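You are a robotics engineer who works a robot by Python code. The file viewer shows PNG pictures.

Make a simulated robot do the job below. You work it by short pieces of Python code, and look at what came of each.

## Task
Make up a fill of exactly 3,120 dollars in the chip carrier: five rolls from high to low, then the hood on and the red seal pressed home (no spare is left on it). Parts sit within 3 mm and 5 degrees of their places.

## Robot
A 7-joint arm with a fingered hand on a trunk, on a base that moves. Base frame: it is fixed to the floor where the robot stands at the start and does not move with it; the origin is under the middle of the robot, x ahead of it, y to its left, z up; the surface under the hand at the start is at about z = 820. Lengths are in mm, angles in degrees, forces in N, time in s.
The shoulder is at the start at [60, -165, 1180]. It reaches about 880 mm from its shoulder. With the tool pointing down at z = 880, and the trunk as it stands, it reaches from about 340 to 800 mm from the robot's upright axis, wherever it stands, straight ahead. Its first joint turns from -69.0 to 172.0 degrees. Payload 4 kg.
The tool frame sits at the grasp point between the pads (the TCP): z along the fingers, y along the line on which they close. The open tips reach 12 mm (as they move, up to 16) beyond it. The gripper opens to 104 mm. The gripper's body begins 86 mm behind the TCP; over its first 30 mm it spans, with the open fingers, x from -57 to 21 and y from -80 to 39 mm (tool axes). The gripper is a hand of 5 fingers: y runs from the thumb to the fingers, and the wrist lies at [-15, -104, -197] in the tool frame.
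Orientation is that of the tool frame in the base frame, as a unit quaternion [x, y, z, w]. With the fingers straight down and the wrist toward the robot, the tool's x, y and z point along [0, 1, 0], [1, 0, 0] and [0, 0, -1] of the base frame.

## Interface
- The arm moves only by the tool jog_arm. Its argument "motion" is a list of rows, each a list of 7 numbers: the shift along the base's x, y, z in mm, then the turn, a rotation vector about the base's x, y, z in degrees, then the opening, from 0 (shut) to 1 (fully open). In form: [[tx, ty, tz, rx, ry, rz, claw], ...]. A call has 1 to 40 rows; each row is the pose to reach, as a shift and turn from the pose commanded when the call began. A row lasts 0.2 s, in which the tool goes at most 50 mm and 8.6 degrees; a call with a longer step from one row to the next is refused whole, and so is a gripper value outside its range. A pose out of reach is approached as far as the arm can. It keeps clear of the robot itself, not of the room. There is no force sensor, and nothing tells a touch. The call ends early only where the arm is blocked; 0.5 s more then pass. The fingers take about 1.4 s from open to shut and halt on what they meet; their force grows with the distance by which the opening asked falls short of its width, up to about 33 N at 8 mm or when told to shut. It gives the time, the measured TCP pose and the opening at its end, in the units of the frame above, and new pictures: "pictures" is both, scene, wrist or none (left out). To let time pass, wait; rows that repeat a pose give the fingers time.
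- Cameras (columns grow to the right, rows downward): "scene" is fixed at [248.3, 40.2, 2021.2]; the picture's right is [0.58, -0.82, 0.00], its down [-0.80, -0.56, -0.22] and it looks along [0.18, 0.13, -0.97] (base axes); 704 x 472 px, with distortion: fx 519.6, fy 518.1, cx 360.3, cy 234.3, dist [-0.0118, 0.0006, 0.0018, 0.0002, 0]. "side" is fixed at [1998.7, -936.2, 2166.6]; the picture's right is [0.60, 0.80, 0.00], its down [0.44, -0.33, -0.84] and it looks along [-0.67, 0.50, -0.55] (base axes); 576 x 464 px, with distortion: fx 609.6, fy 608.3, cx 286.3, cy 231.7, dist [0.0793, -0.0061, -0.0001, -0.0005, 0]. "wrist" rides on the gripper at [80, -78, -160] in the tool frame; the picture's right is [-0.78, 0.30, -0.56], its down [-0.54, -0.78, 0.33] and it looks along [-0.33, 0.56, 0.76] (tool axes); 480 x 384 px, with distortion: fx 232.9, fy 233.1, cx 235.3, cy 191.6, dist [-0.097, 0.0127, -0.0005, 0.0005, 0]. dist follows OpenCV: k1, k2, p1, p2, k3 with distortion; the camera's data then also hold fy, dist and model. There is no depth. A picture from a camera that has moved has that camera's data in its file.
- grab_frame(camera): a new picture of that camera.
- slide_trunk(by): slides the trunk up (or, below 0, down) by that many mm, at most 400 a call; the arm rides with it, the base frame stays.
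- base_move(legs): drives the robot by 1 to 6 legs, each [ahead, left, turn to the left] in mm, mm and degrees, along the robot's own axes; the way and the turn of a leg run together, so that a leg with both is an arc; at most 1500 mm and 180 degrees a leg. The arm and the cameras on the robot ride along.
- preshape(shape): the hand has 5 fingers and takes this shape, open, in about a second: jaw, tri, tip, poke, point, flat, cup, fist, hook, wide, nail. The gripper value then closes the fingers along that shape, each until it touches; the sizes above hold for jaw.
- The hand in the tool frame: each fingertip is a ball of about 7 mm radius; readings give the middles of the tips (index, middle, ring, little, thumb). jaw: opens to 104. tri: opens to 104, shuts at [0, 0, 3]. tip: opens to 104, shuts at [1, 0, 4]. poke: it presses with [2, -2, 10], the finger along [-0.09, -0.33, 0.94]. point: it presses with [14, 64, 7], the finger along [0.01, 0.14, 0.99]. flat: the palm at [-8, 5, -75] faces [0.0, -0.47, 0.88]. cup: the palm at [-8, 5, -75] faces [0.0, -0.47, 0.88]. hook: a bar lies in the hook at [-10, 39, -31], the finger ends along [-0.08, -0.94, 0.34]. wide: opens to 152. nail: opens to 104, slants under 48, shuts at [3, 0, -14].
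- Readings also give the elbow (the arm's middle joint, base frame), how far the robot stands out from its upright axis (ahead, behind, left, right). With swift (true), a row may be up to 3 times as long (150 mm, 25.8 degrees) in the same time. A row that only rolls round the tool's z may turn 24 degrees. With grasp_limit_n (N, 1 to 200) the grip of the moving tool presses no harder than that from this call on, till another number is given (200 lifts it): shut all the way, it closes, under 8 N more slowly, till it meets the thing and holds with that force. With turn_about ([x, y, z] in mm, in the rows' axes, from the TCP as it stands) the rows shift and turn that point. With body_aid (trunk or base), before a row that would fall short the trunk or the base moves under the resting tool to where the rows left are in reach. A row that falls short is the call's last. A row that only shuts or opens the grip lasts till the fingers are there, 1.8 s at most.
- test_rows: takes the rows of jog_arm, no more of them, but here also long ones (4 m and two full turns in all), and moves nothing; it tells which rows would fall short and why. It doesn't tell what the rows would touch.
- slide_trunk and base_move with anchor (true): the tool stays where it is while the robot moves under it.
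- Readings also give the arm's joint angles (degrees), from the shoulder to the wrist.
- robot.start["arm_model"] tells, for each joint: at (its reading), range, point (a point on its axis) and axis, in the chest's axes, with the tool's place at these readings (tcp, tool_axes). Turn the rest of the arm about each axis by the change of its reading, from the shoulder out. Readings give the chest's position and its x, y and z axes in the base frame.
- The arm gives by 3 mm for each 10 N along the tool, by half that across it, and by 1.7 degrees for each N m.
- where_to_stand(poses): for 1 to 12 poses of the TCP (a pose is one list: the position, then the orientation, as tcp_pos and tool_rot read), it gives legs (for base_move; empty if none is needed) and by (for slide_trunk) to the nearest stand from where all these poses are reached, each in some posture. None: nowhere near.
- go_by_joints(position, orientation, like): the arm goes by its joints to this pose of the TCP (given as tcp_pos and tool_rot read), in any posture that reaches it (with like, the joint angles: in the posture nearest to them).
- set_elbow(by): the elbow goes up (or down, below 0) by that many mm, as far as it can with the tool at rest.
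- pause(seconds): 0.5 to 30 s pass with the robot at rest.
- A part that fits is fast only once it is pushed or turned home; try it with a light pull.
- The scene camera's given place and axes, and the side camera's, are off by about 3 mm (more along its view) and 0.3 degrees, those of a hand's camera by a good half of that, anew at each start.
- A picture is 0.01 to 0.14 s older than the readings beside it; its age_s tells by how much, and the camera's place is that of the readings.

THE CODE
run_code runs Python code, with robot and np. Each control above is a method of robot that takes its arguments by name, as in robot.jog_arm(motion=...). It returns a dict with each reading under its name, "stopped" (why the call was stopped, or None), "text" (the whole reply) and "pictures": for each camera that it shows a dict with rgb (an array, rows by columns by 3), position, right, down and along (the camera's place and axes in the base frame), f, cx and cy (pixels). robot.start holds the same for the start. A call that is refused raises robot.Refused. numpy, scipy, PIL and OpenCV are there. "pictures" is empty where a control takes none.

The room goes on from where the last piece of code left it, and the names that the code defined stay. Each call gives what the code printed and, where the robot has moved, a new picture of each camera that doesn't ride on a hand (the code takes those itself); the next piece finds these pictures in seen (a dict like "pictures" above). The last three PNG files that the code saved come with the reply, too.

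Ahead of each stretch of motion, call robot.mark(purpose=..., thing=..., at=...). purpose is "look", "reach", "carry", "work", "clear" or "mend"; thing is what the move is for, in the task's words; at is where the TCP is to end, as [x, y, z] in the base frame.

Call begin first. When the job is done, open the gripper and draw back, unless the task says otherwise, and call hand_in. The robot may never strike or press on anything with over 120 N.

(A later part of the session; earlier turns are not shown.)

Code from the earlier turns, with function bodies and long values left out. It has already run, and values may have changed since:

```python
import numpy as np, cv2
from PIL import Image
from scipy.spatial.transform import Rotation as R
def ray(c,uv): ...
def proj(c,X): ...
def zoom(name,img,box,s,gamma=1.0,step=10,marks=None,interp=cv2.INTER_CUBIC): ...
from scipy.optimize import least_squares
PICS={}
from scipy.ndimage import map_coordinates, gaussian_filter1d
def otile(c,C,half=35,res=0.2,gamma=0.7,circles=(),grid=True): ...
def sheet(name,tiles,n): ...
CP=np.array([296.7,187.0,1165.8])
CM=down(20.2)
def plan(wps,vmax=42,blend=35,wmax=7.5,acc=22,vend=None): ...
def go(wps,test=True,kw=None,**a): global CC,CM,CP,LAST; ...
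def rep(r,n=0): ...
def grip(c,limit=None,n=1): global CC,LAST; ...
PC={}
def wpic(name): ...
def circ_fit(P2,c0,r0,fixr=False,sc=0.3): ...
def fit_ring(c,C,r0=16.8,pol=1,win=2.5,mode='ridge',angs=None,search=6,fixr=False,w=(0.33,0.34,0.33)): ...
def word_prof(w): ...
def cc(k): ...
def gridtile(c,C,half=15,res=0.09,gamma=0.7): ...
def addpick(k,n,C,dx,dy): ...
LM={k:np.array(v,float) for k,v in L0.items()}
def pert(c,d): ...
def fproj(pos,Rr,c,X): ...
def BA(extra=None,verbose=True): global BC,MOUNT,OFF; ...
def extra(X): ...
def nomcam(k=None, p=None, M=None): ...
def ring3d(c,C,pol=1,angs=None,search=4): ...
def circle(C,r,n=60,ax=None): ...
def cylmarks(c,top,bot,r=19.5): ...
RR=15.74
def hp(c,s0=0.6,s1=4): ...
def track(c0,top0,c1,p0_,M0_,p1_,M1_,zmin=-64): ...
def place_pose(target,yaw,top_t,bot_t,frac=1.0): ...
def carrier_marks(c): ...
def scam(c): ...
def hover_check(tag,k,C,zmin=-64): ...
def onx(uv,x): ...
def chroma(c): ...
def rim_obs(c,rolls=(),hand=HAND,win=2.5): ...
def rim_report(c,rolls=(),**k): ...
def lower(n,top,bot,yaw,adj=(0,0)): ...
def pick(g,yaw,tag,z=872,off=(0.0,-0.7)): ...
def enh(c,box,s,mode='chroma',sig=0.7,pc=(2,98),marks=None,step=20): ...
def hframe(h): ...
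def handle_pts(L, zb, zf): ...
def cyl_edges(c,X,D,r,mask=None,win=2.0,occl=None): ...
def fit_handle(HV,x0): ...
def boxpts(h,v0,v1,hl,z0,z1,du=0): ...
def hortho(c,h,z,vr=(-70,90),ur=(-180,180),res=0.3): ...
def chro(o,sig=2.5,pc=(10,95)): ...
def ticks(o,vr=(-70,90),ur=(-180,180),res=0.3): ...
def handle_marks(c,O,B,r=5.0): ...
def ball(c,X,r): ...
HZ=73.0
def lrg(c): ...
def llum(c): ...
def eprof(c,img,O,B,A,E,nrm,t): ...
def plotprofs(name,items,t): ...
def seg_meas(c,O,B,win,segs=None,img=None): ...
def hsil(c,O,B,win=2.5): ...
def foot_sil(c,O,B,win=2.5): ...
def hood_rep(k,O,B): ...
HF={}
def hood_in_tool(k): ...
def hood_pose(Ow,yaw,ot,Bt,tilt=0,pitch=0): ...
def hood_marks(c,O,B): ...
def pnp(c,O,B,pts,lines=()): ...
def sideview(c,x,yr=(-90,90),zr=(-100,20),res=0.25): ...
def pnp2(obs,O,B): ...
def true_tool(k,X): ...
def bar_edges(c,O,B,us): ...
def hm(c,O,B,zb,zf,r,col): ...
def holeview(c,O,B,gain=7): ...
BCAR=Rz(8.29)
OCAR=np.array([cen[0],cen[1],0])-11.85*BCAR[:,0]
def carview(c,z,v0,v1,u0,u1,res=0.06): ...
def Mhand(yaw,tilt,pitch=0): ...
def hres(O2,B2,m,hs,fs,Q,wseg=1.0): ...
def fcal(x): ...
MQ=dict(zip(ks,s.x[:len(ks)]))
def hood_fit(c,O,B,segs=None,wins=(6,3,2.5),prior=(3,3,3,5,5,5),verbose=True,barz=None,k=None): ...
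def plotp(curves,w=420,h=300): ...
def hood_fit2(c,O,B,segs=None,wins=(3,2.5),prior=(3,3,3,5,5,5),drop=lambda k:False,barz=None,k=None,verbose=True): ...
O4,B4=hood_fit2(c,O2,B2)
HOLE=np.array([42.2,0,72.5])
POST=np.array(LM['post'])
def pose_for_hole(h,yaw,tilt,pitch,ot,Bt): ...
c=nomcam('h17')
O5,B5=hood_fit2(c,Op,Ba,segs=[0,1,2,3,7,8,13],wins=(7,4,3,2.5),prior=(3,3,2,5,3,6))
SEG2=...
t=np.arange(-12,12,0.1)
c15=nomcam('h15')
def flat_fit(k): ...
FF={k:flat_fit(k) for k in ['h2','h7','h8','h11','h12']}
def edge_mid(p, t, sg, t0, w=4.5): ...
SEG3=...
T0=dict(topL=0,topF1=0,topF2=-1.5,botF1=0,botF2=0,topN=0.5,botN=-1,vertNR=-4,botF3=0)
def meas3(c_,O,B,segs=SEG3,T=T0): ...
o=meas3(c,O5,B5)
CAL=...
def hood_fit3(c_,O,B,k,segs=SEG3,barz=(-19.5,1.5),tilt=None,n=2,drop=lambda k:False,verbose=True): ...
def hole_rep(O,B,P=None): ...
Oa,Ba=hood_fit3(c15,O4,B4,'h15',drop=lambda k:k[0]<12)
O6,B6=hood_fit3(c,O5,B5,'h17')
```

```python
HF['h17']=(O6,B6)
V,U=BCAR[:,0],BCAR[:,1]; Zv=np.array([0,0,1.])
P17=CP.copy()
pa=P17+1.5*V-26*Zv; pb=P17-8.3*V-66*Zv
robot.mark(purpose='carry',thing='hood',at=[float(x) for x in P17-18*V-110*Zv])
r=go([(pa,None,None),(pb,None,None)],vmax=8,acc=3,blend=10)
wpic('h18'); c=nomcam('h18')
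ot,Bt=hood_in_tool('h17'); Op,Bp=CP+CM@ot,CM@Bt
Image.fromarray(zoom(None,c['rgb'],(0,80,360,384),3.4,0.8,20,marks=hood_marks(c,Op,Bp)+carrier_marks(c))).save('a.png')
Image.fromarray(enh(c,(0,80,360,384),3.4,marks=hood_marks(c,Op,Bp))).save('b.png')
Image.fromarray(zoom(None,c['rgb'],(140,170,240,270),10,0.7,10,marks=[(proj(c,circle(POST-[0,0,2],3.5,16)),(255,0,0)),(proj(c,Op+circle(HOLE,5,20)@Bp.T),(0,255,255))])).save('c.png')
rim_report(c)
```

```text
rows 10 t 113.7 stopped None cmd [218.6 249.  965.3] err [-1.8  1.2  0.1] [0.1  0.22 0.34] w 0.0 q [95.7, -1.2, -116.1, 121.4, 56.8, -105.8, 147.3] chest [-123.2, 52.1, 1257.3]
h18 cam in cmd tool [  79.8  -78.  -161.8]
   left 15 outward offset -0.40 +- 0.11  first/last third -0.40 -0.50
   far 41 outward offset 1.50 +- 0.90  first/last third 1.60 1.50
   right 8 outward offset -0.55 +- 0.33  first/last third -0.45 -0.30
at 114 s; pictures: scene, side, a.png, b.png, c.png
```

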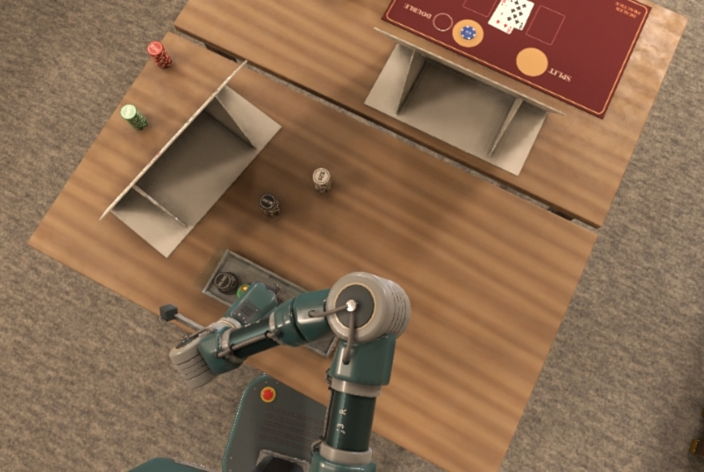

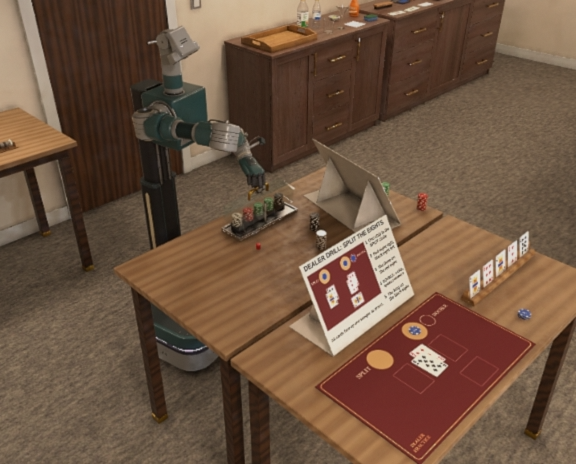

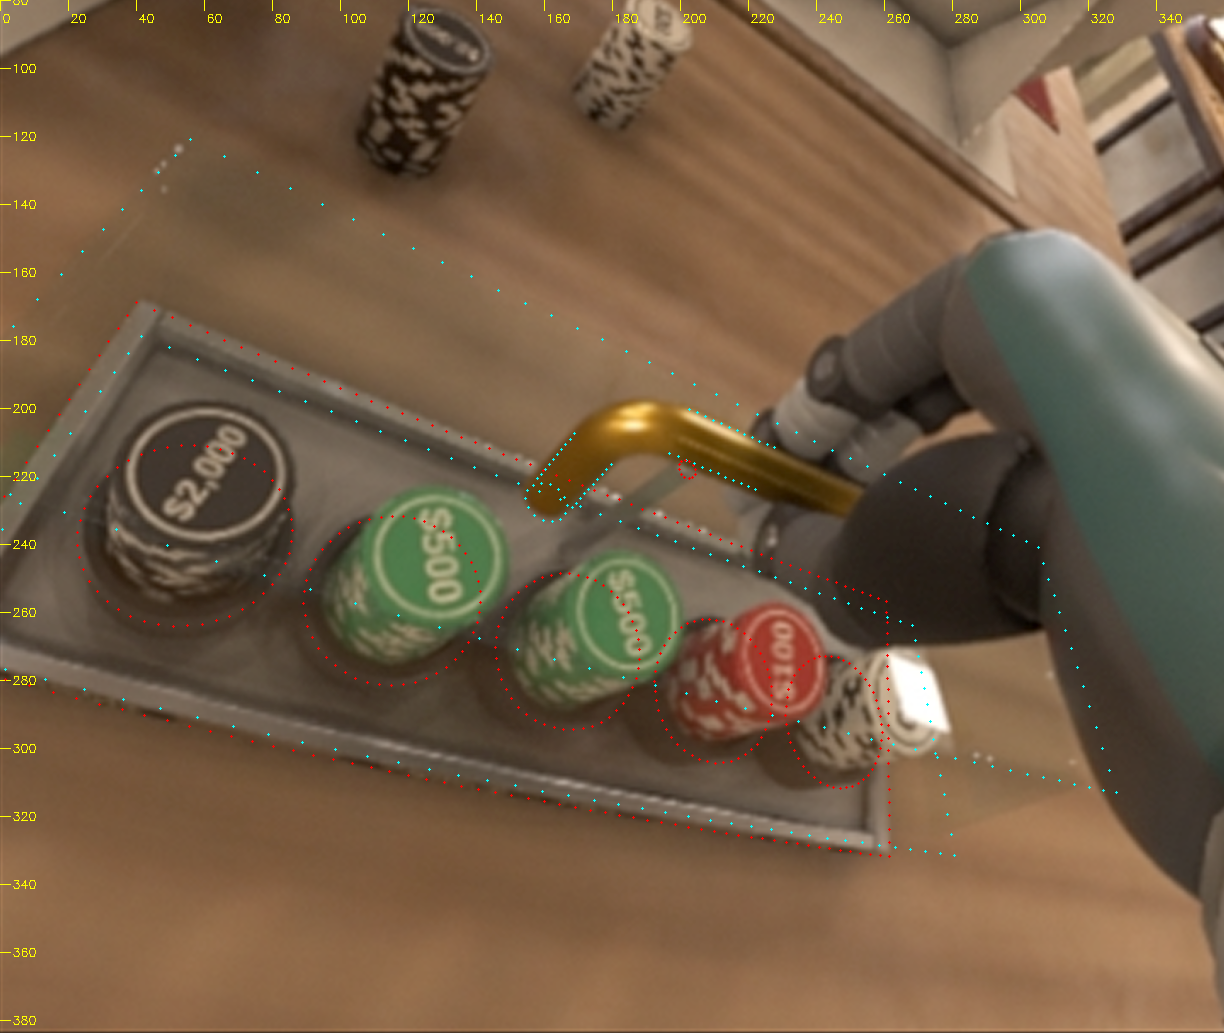

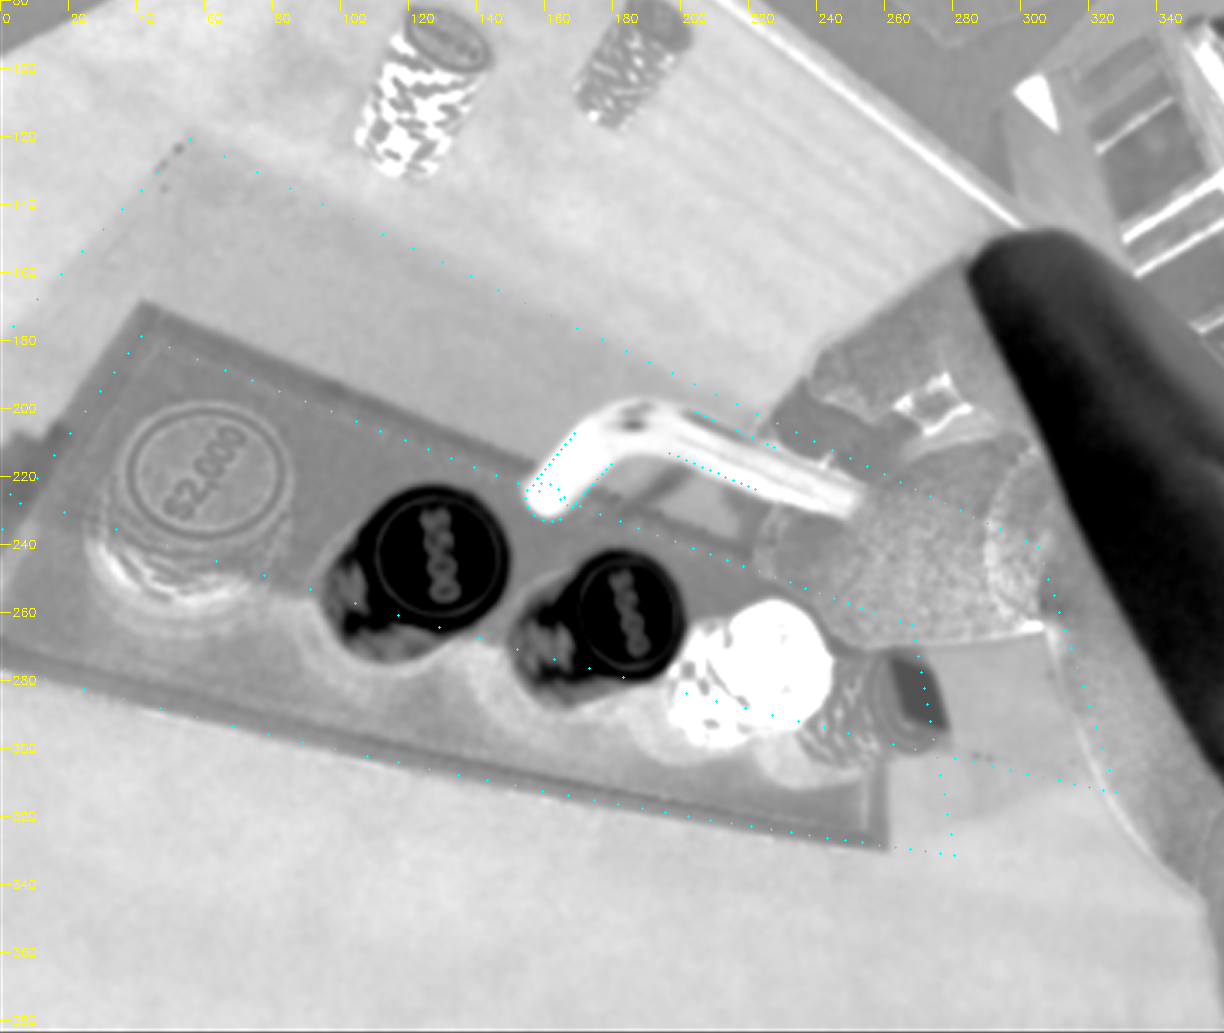

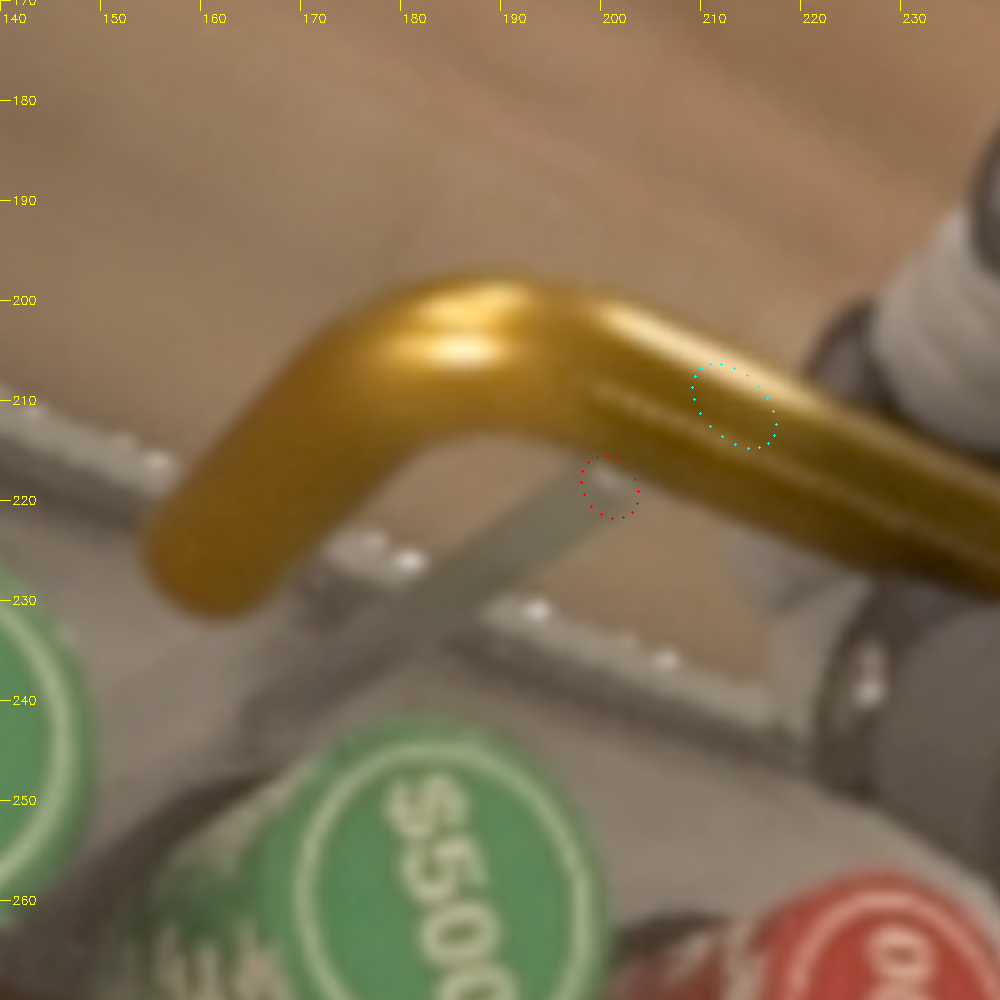

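```python
SEG4=[SEG3[0],SEG3[1],('topF1',(58,118,HZ),(58,146,HZ),(1,0,0),1),('topF1',(58,85,HZ),(58,115,HZ),(1,0,0),1),SEG3[3],('topN',(-36,-140,HZ),(-36,-85,HZ),(-1,0,0),1),SEG3[8]]
Bq=Bp@R.from_euler('Y',-1.5,degrees=True).as_matrix(); Oq=Op+Bp@[0,0,108]-Bq@[0,0,108]
O7,B7=hood_fit3(c,Oq,Bq,'h18',segs=SEG4,barz=(-18,1.0)); hood_rep('h18',O7,B7); hole_rep(O7,B7)
def rolls_rep(c_,names=('s1','s2','s3')):
    out=[]
    for n in names:
        C0=np.r_[np.array(LM[n])[:2],897.]; C,rr,nok,_=fit_ring(c_,C0,RR,1,search=4); out.append(BCAR.T@(C-C0)); print('  ',n,(BCAR.T@(C-C0))[:2].round(1),'r %.2f'%rr,nok)
rolls_rep(c,('s1','s2','s3','s4')); print('h17'); rolls_rep(nomcam('h17'),('s1','s2','s3','s4'))
# post axis from its two silhouettes
def post_rep(c_,zs=(885,905)):
    ch=lrg(c_); X=np.r_[POST[:2],np.mean(zs)]; n=np.cross(Zv,X-c_['position']); n/=np.linalg.norm(n); t=np.arange(-8,8,0.1); v=0
    for z in np.arange(zs[0],zs[1],1.):
        p=proj(c_,np.r_[POST[:2],z]+t[:,None]*n); v=v+map_coordinates(ch,[p[:,1],p[:,0]],order=3)
    g=np.gradient(gaussian_filter1d(v,4)); a,b=t[g.argmin()],t[g.argmax()]; print('  post edges',a.round(1),b.round(1),'mid %.2f'%((a+b)/2),'along (v,u)',(BCAR.T@n)[:2].round(2))
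post_rep(c,(893,910)); post_rep(nomcam('h17'),(903,914))
t=np.arange(-12,12,0.1)
Image.fromarray(plotp([(t,eprof(c,lrg(c),O7,B7,np.array(A,float),E,nr,t),n+str(A)) for n,A,E,nr,sg in SEG4+[SEG3[7]]],h=220)).save('a.png')
```

```text
res [ 0.4 -0.3  0.7 -0.5 -0.6  0.1  0.2  0.3] cost 1.6 sd [0.53 0.34 0.71 0.41 0.44 0.19]
h18 origin [203.4 249.4 874.3] yaw 8.41 tilt(far down) 8.08 pitch(left up) 0.11 bar in tool [  1.8   3.2 -17.7]
   hole-post (v,u,z) [ 2.4 -0.8 21.5]  far wall foot [  4.9  -0.6 -52.1]
   s1 [ 1.8 -0.1] r 15.75 60
   s2 [ 1.  -0.1] r 15.77 60
   s3 [1.9 0.6] r 15.77 60
   s4 [2.1 0.1] r 15.73 60
h17
   s1 [ 1.8 -0.9] r 15.69 60
   s2 [ 1.  -0.9] r 15.75 60
   s3 [ 1.9 -0.1] r 15.76 60
   s4 [ 2.2 -0.3] r 15.62 60
  post edges -2.3 3.1 mid 0.40 along (v,u) [0.63 0.78]
  post edges -1.4 2.6 mid 0.60 along (v,u) [0.66 0.75]
at 114 s; pictures: a.png
```

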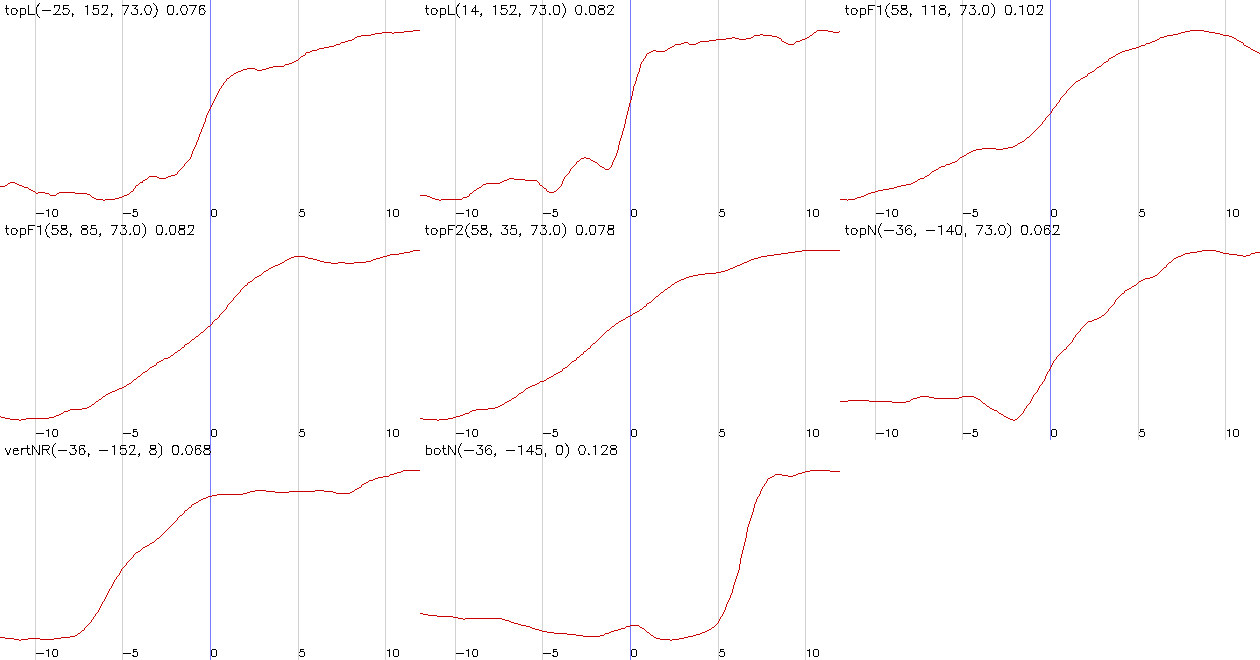

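```python
HF['h18']=(O7,B7); P18=CP.copy()
pa=P18-0.4*V+0.6*U-26.5*Zv; pb=P18-9.0*V+0.6*U-32*Zv
r=go([(pa,None,None),(pb,None,None)],vmax=4.5,acc=2,blend=1.5,vend=(2.5,14))
wpic('h19'); c=nomcam('h19')
ot,Bt=hood_in_tool('h18'); Op,Bp=CP+CM@ot,CM@Bt
Bq=R.from_euler('ZYX',[8.4,-1.2,0],degrees=True).as_matrix(); Oq=Op+Bp@[0,0,108]-Bq@[0,0,108]
Image.fromarray(zoom(None,c['rgb'],(0,80,360,384),3.4,0.8,20,marks=hood_marks(c,Oq,Bq))).save('a.png')
Image.fromarray(enh(c,(0,80,360,384),3.4,marks=hood_marks(c,Oq,Bq))).save('b.png')
Image.fromarray(zoom(None,c['rgb'],(140,160,240,260),10,0.7,10,marks=[(proj(c,circle(POST-[0,0,2]+1.7*V,3.5,16)),(255,0,0)),(proj(c,Oq+circle(HOLE,5,20)@Bq.T),(0,255,255))])).save('c.png')
rim_report(c); rolls_rep(c)
```

```text
rows 11 t 116.4 stopped None cmd [209.7 248.3 933.3] err [-0.3  0.3  2.3] [0.1  0.22 0.34] w 0.0 q [90.9, -1.2, -115.6, 120.9, 53.3, -109.0, 147.0] chest [-122.8, 52.4, 1238.4]
h19 cam in cmd tool [  79.7  -78.5 -160. ]
   left 16 outward offset -0.60 +- 0.08  first/last third -0.60 -0.60
   far 39 outward offset -0.20 +- 0.48  first/last third -0.20 -0.20
   right 7 outward offset -0.40 +- 0.28  first/last third 0.00 -0.55
   s1 [ 0.2 -0.3] r 15.72 60
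   s2 [-0.7 -0.1] r 15.73 52
   s3 [0.2 0.6] r 15.77 60
at 116 s; pictures: scene, side, a.png, b.png, c.png
```

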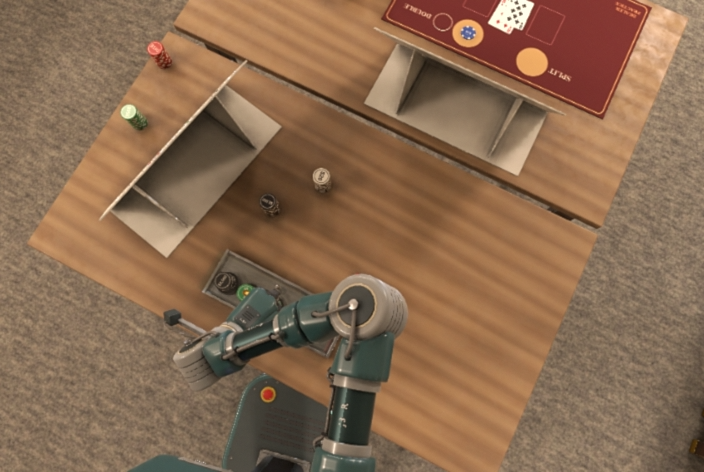

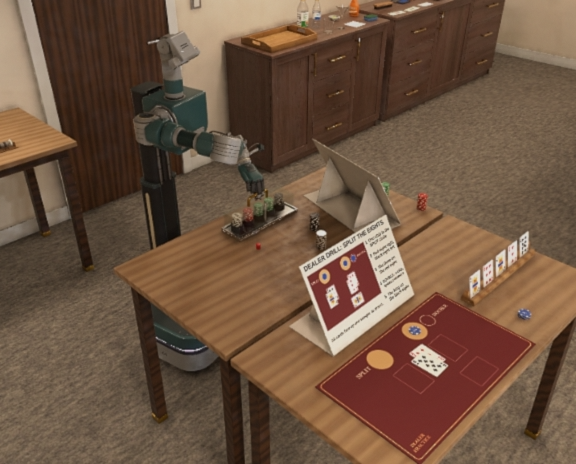

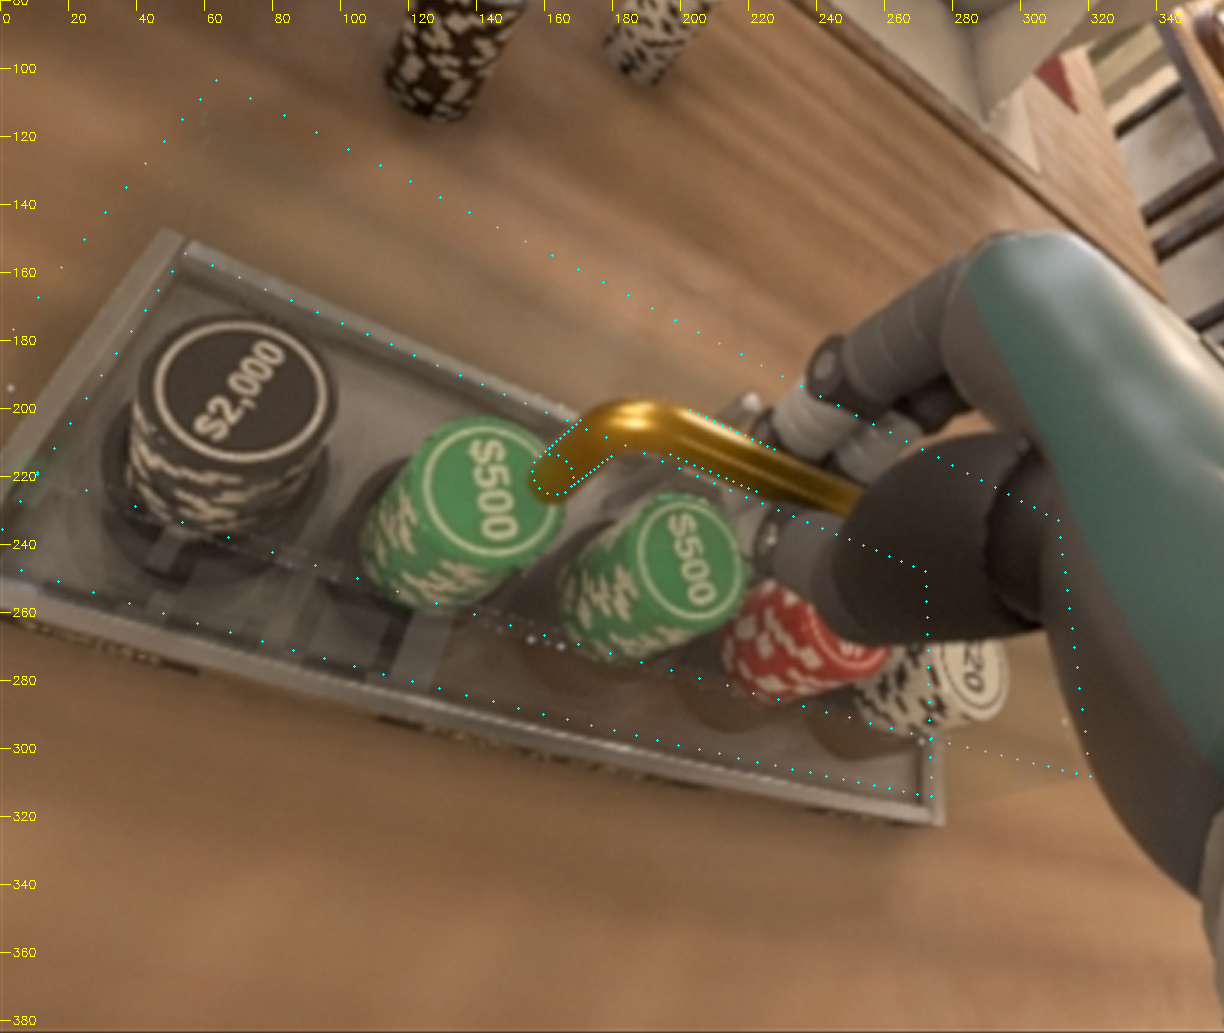

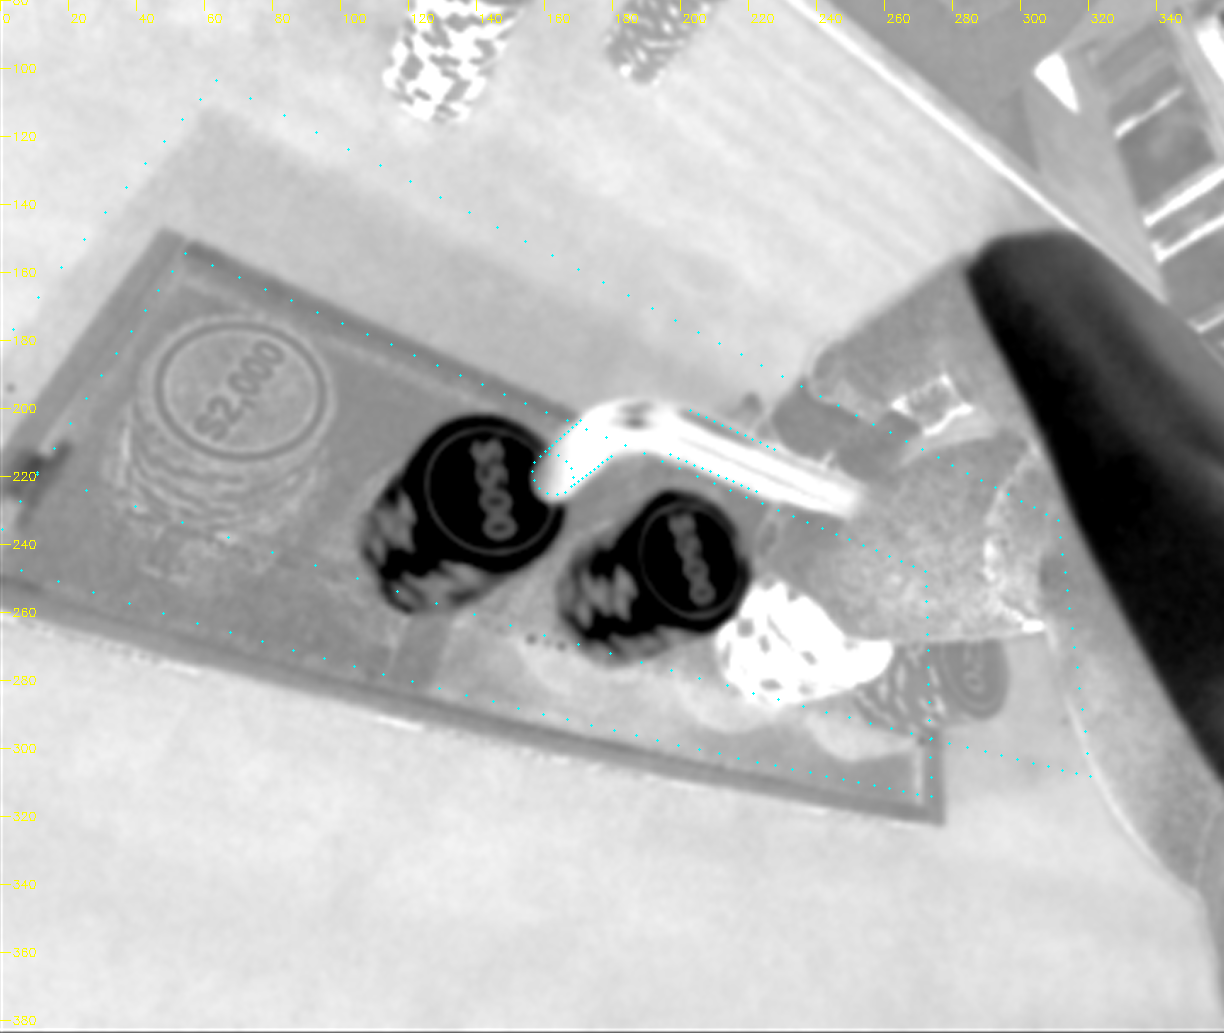

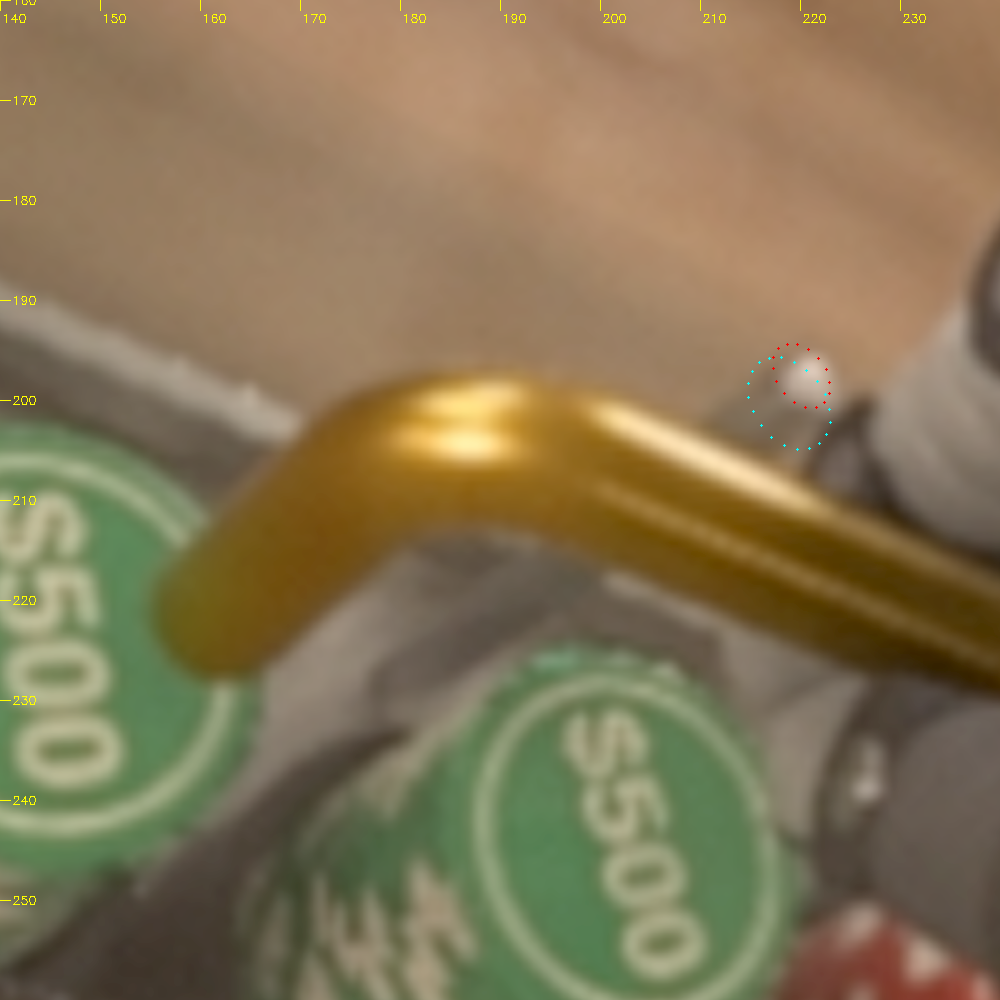

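```python
Bq=R.from_euler('ZYX',[8.4,2.5,0],degrees=True).as_matrix(); Oq=Op+Bp@[0,0,108]-Bq@[0,0,108]
SEG5=SEG4[:5]+[('topN',(-36,-145,HZ),(-36,-95,HZ),(-1,0,0),1),('vertNR',(-36,-152,20),(-36,-152,55),(-.707,-.707,0),1)]
def corner_rep(O,B,dv=0,du=0):
    for nm,x in [('NL',(-36,152,0)),('NR',(-36,-152,0)),('FL',(58.5,152,0)),('FR',(58.5,-152,0))]:
        d=BCAR.T@(O+B@np.array(x,float)-OCAR); print('   ',nm,(d-[dv,du,0]).round(1),end='')
    print()
O8,B8=hood_fit3(c,Oq,Bq,'h19',segs=SEG5,barz=(-18,1.2),n=3); hood_rep('h19',O8,B8); hole_rep(O8,B8); corner_rep(O8,B8)
Image.fromarray(plotp([(t,eprof(c,lrg(c),O8,B8,np.array(A,float),E,nr,t),n+str(A)) for n,A,E,nr,sg in SEG5],h=220)).save('a.png')
Image.fromarray(enh(c,(0,80,360,384),3.4,mode='lum',marks=hood_marks(c,O8,B8))).save('b.png')
post_rep(c,(908,916))
```

```text
res [-0.1  0.   0.4 -1.1 -0.9  0.3  0.3  1. ] cost 2.9 sd [0.78 0.51 1.24 0.63 0.58 0.2 ]
h19 origin [204.2 248.8 840.6] yaw 7.97 tilt(far down) 3.30 pitch(left up) -0.59 bar in tool [  2.    3.6 -16.8]
   hole-post (v,u,z) [-2.6 -0.9 -8.1]  far wall foot [  6.   -1.7 -81.2]
    NL [-41.8 150.8 841.1]    NR [ -43.3 -153.2  844.2]    FL [ 52.6 150.2 835.7]    FR [  51.1 -153.7  838.8]
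  post edges -5.4 1.2 mid -2.10 along (v,u) [0.61 0.8 ]
at 116 s; pictures: a.png, b.png
```

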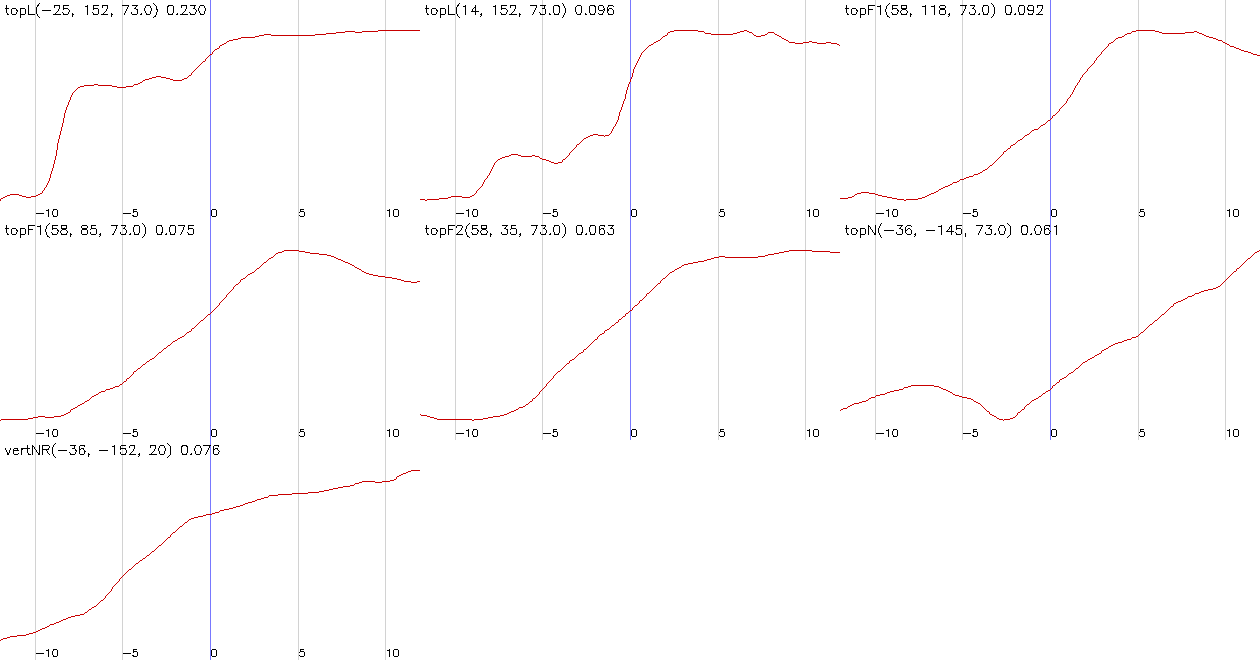

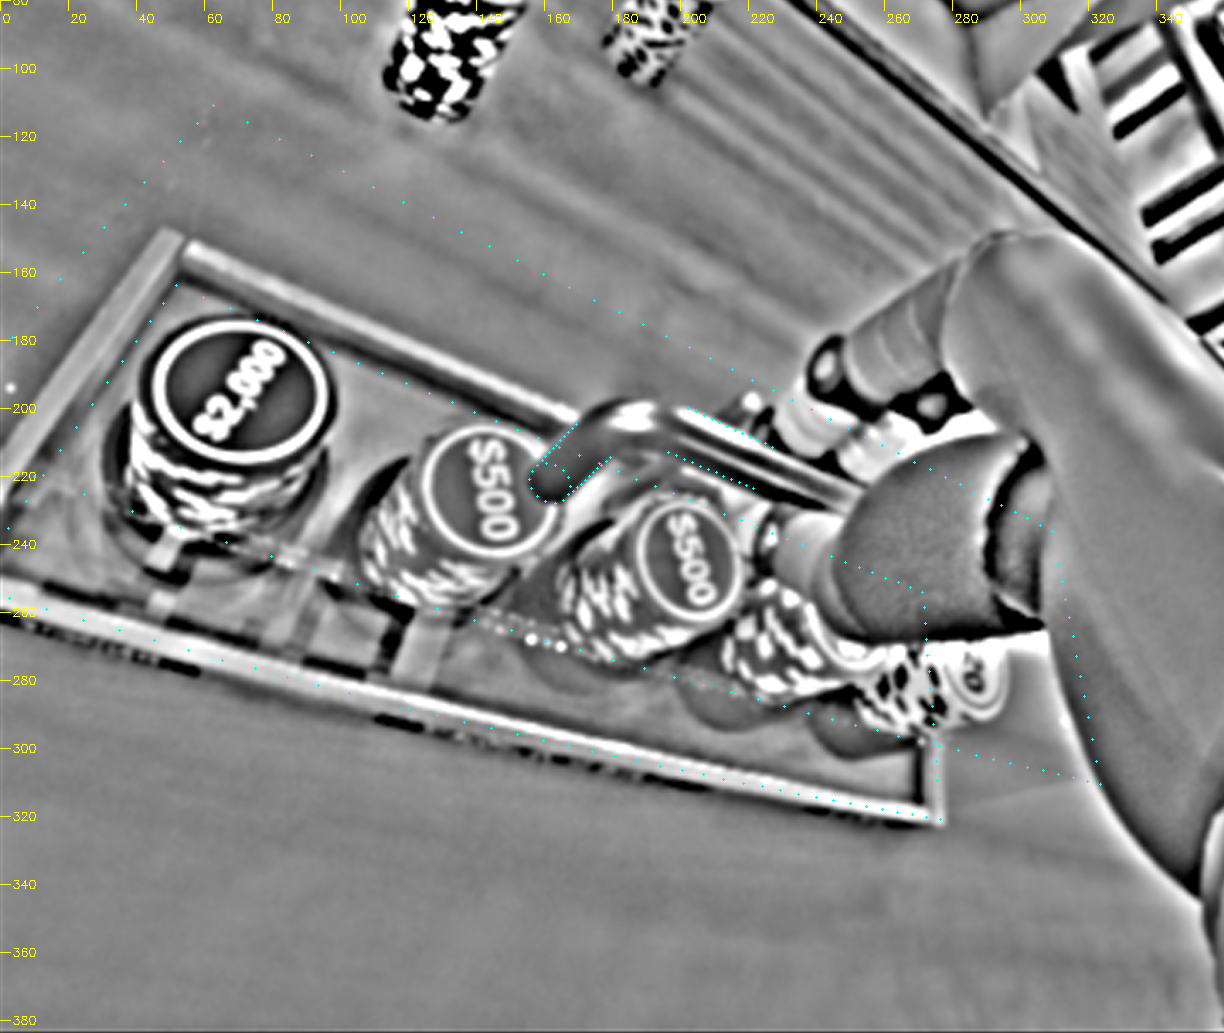

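```python
HF['h19']=(O8,B8); P19=CP.copy()
r=go([(P19-3.5*V+0.7*U,None,None)],vmax=1.3,acc=2,vend=(1.3,10))
wpic('h20'); c=nomcam('h20')
ot,Bt=hood_in_tool('h19'); Op,Bp=CP+CM@ot,CM@Bt
Bq=R.from_euler('ZYX',[8.2,-1,-0.3],degrees=True).as_matrix(); Oq=Op+Bp@[0,0,108]-Bq@[0,0,108]
O9,B9=hood_fit3(c,Oq,Bq,'h20',segs=SEG5,barz=(-17.5,1.2),n=3); hood_rep('h20',O9,B9); hole_rep(O9,B9); corner_rep(O9,B9)
rim_report(c); rolls_rep(c)
Image.fromarray(zoom(None,c['rgb'],(0,80,360,384),3.4,0.8,20)).save('a.png')
Image.fromarray(enh(c,(0,80,360,384),3.4,marks=hood_marks(c,O9,B9))).save('b.png')
Image.fromarray(np.vstack([zoom(None,PICS[k]['rgb'],(0,225,330,335),4,0.7,20) for k in ('h19','h20')])).save('c.png')
```

```text
rows 3 t 117.2 stopped None cmd [206.1 248.4 933.3] err [0.  0.9 0.2] [-0.06  0.22  0.24] w 0.0 q [90.6, -1.6, -115.4, 121.0, 53.4, -109.5, 147.4] chest [-122.7, 52.5, 1238.5]
h20 cam in cmd tool [  79.5  -77.3 -162.9]
  res [ 0.2 -0.3 -0.3 -0.4 -0.2  0.1  0.4  0.4] cost 1.6 sd [0.53 0.39 0.96 0.5  0.42 0.18]
h20 origin [208.3 248.4 840.6] yaw 7.55 tilt(far down) -0.70 pitch(left up) -1.65 bar in tool [  2.3   3.5 -17. ]
   hole-post (v,u,z) [-3.5 -0.8 -5.1]  far wall foot [ 10.2  -3.1 -77.4]
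    NL [-36.5 150.  835.8]    NR [ -40.5 -153.9  844.5]    FL [ 58.  148.7 837. ]    FR [  54.  -155.1  845.7]
   left 17 outward offset -0.90 +- 0.08  first/last third -1.00 -0.90
   far 36 outward offset -0.70 +- 0.44  first/last third -0.80 -0.50
   right 7 outward offset -0.60 +- 0.35  first/last third -0.40 -0.30
   s1 [-0.4 -0.5] r 15.69 60
   s2 [-1.1 -0.3] r 15.72 53
   s3 [-0.2  0.3] r 15.74 56
at 117 s; pictures: scene, side, a.png, b.png, c.png
```

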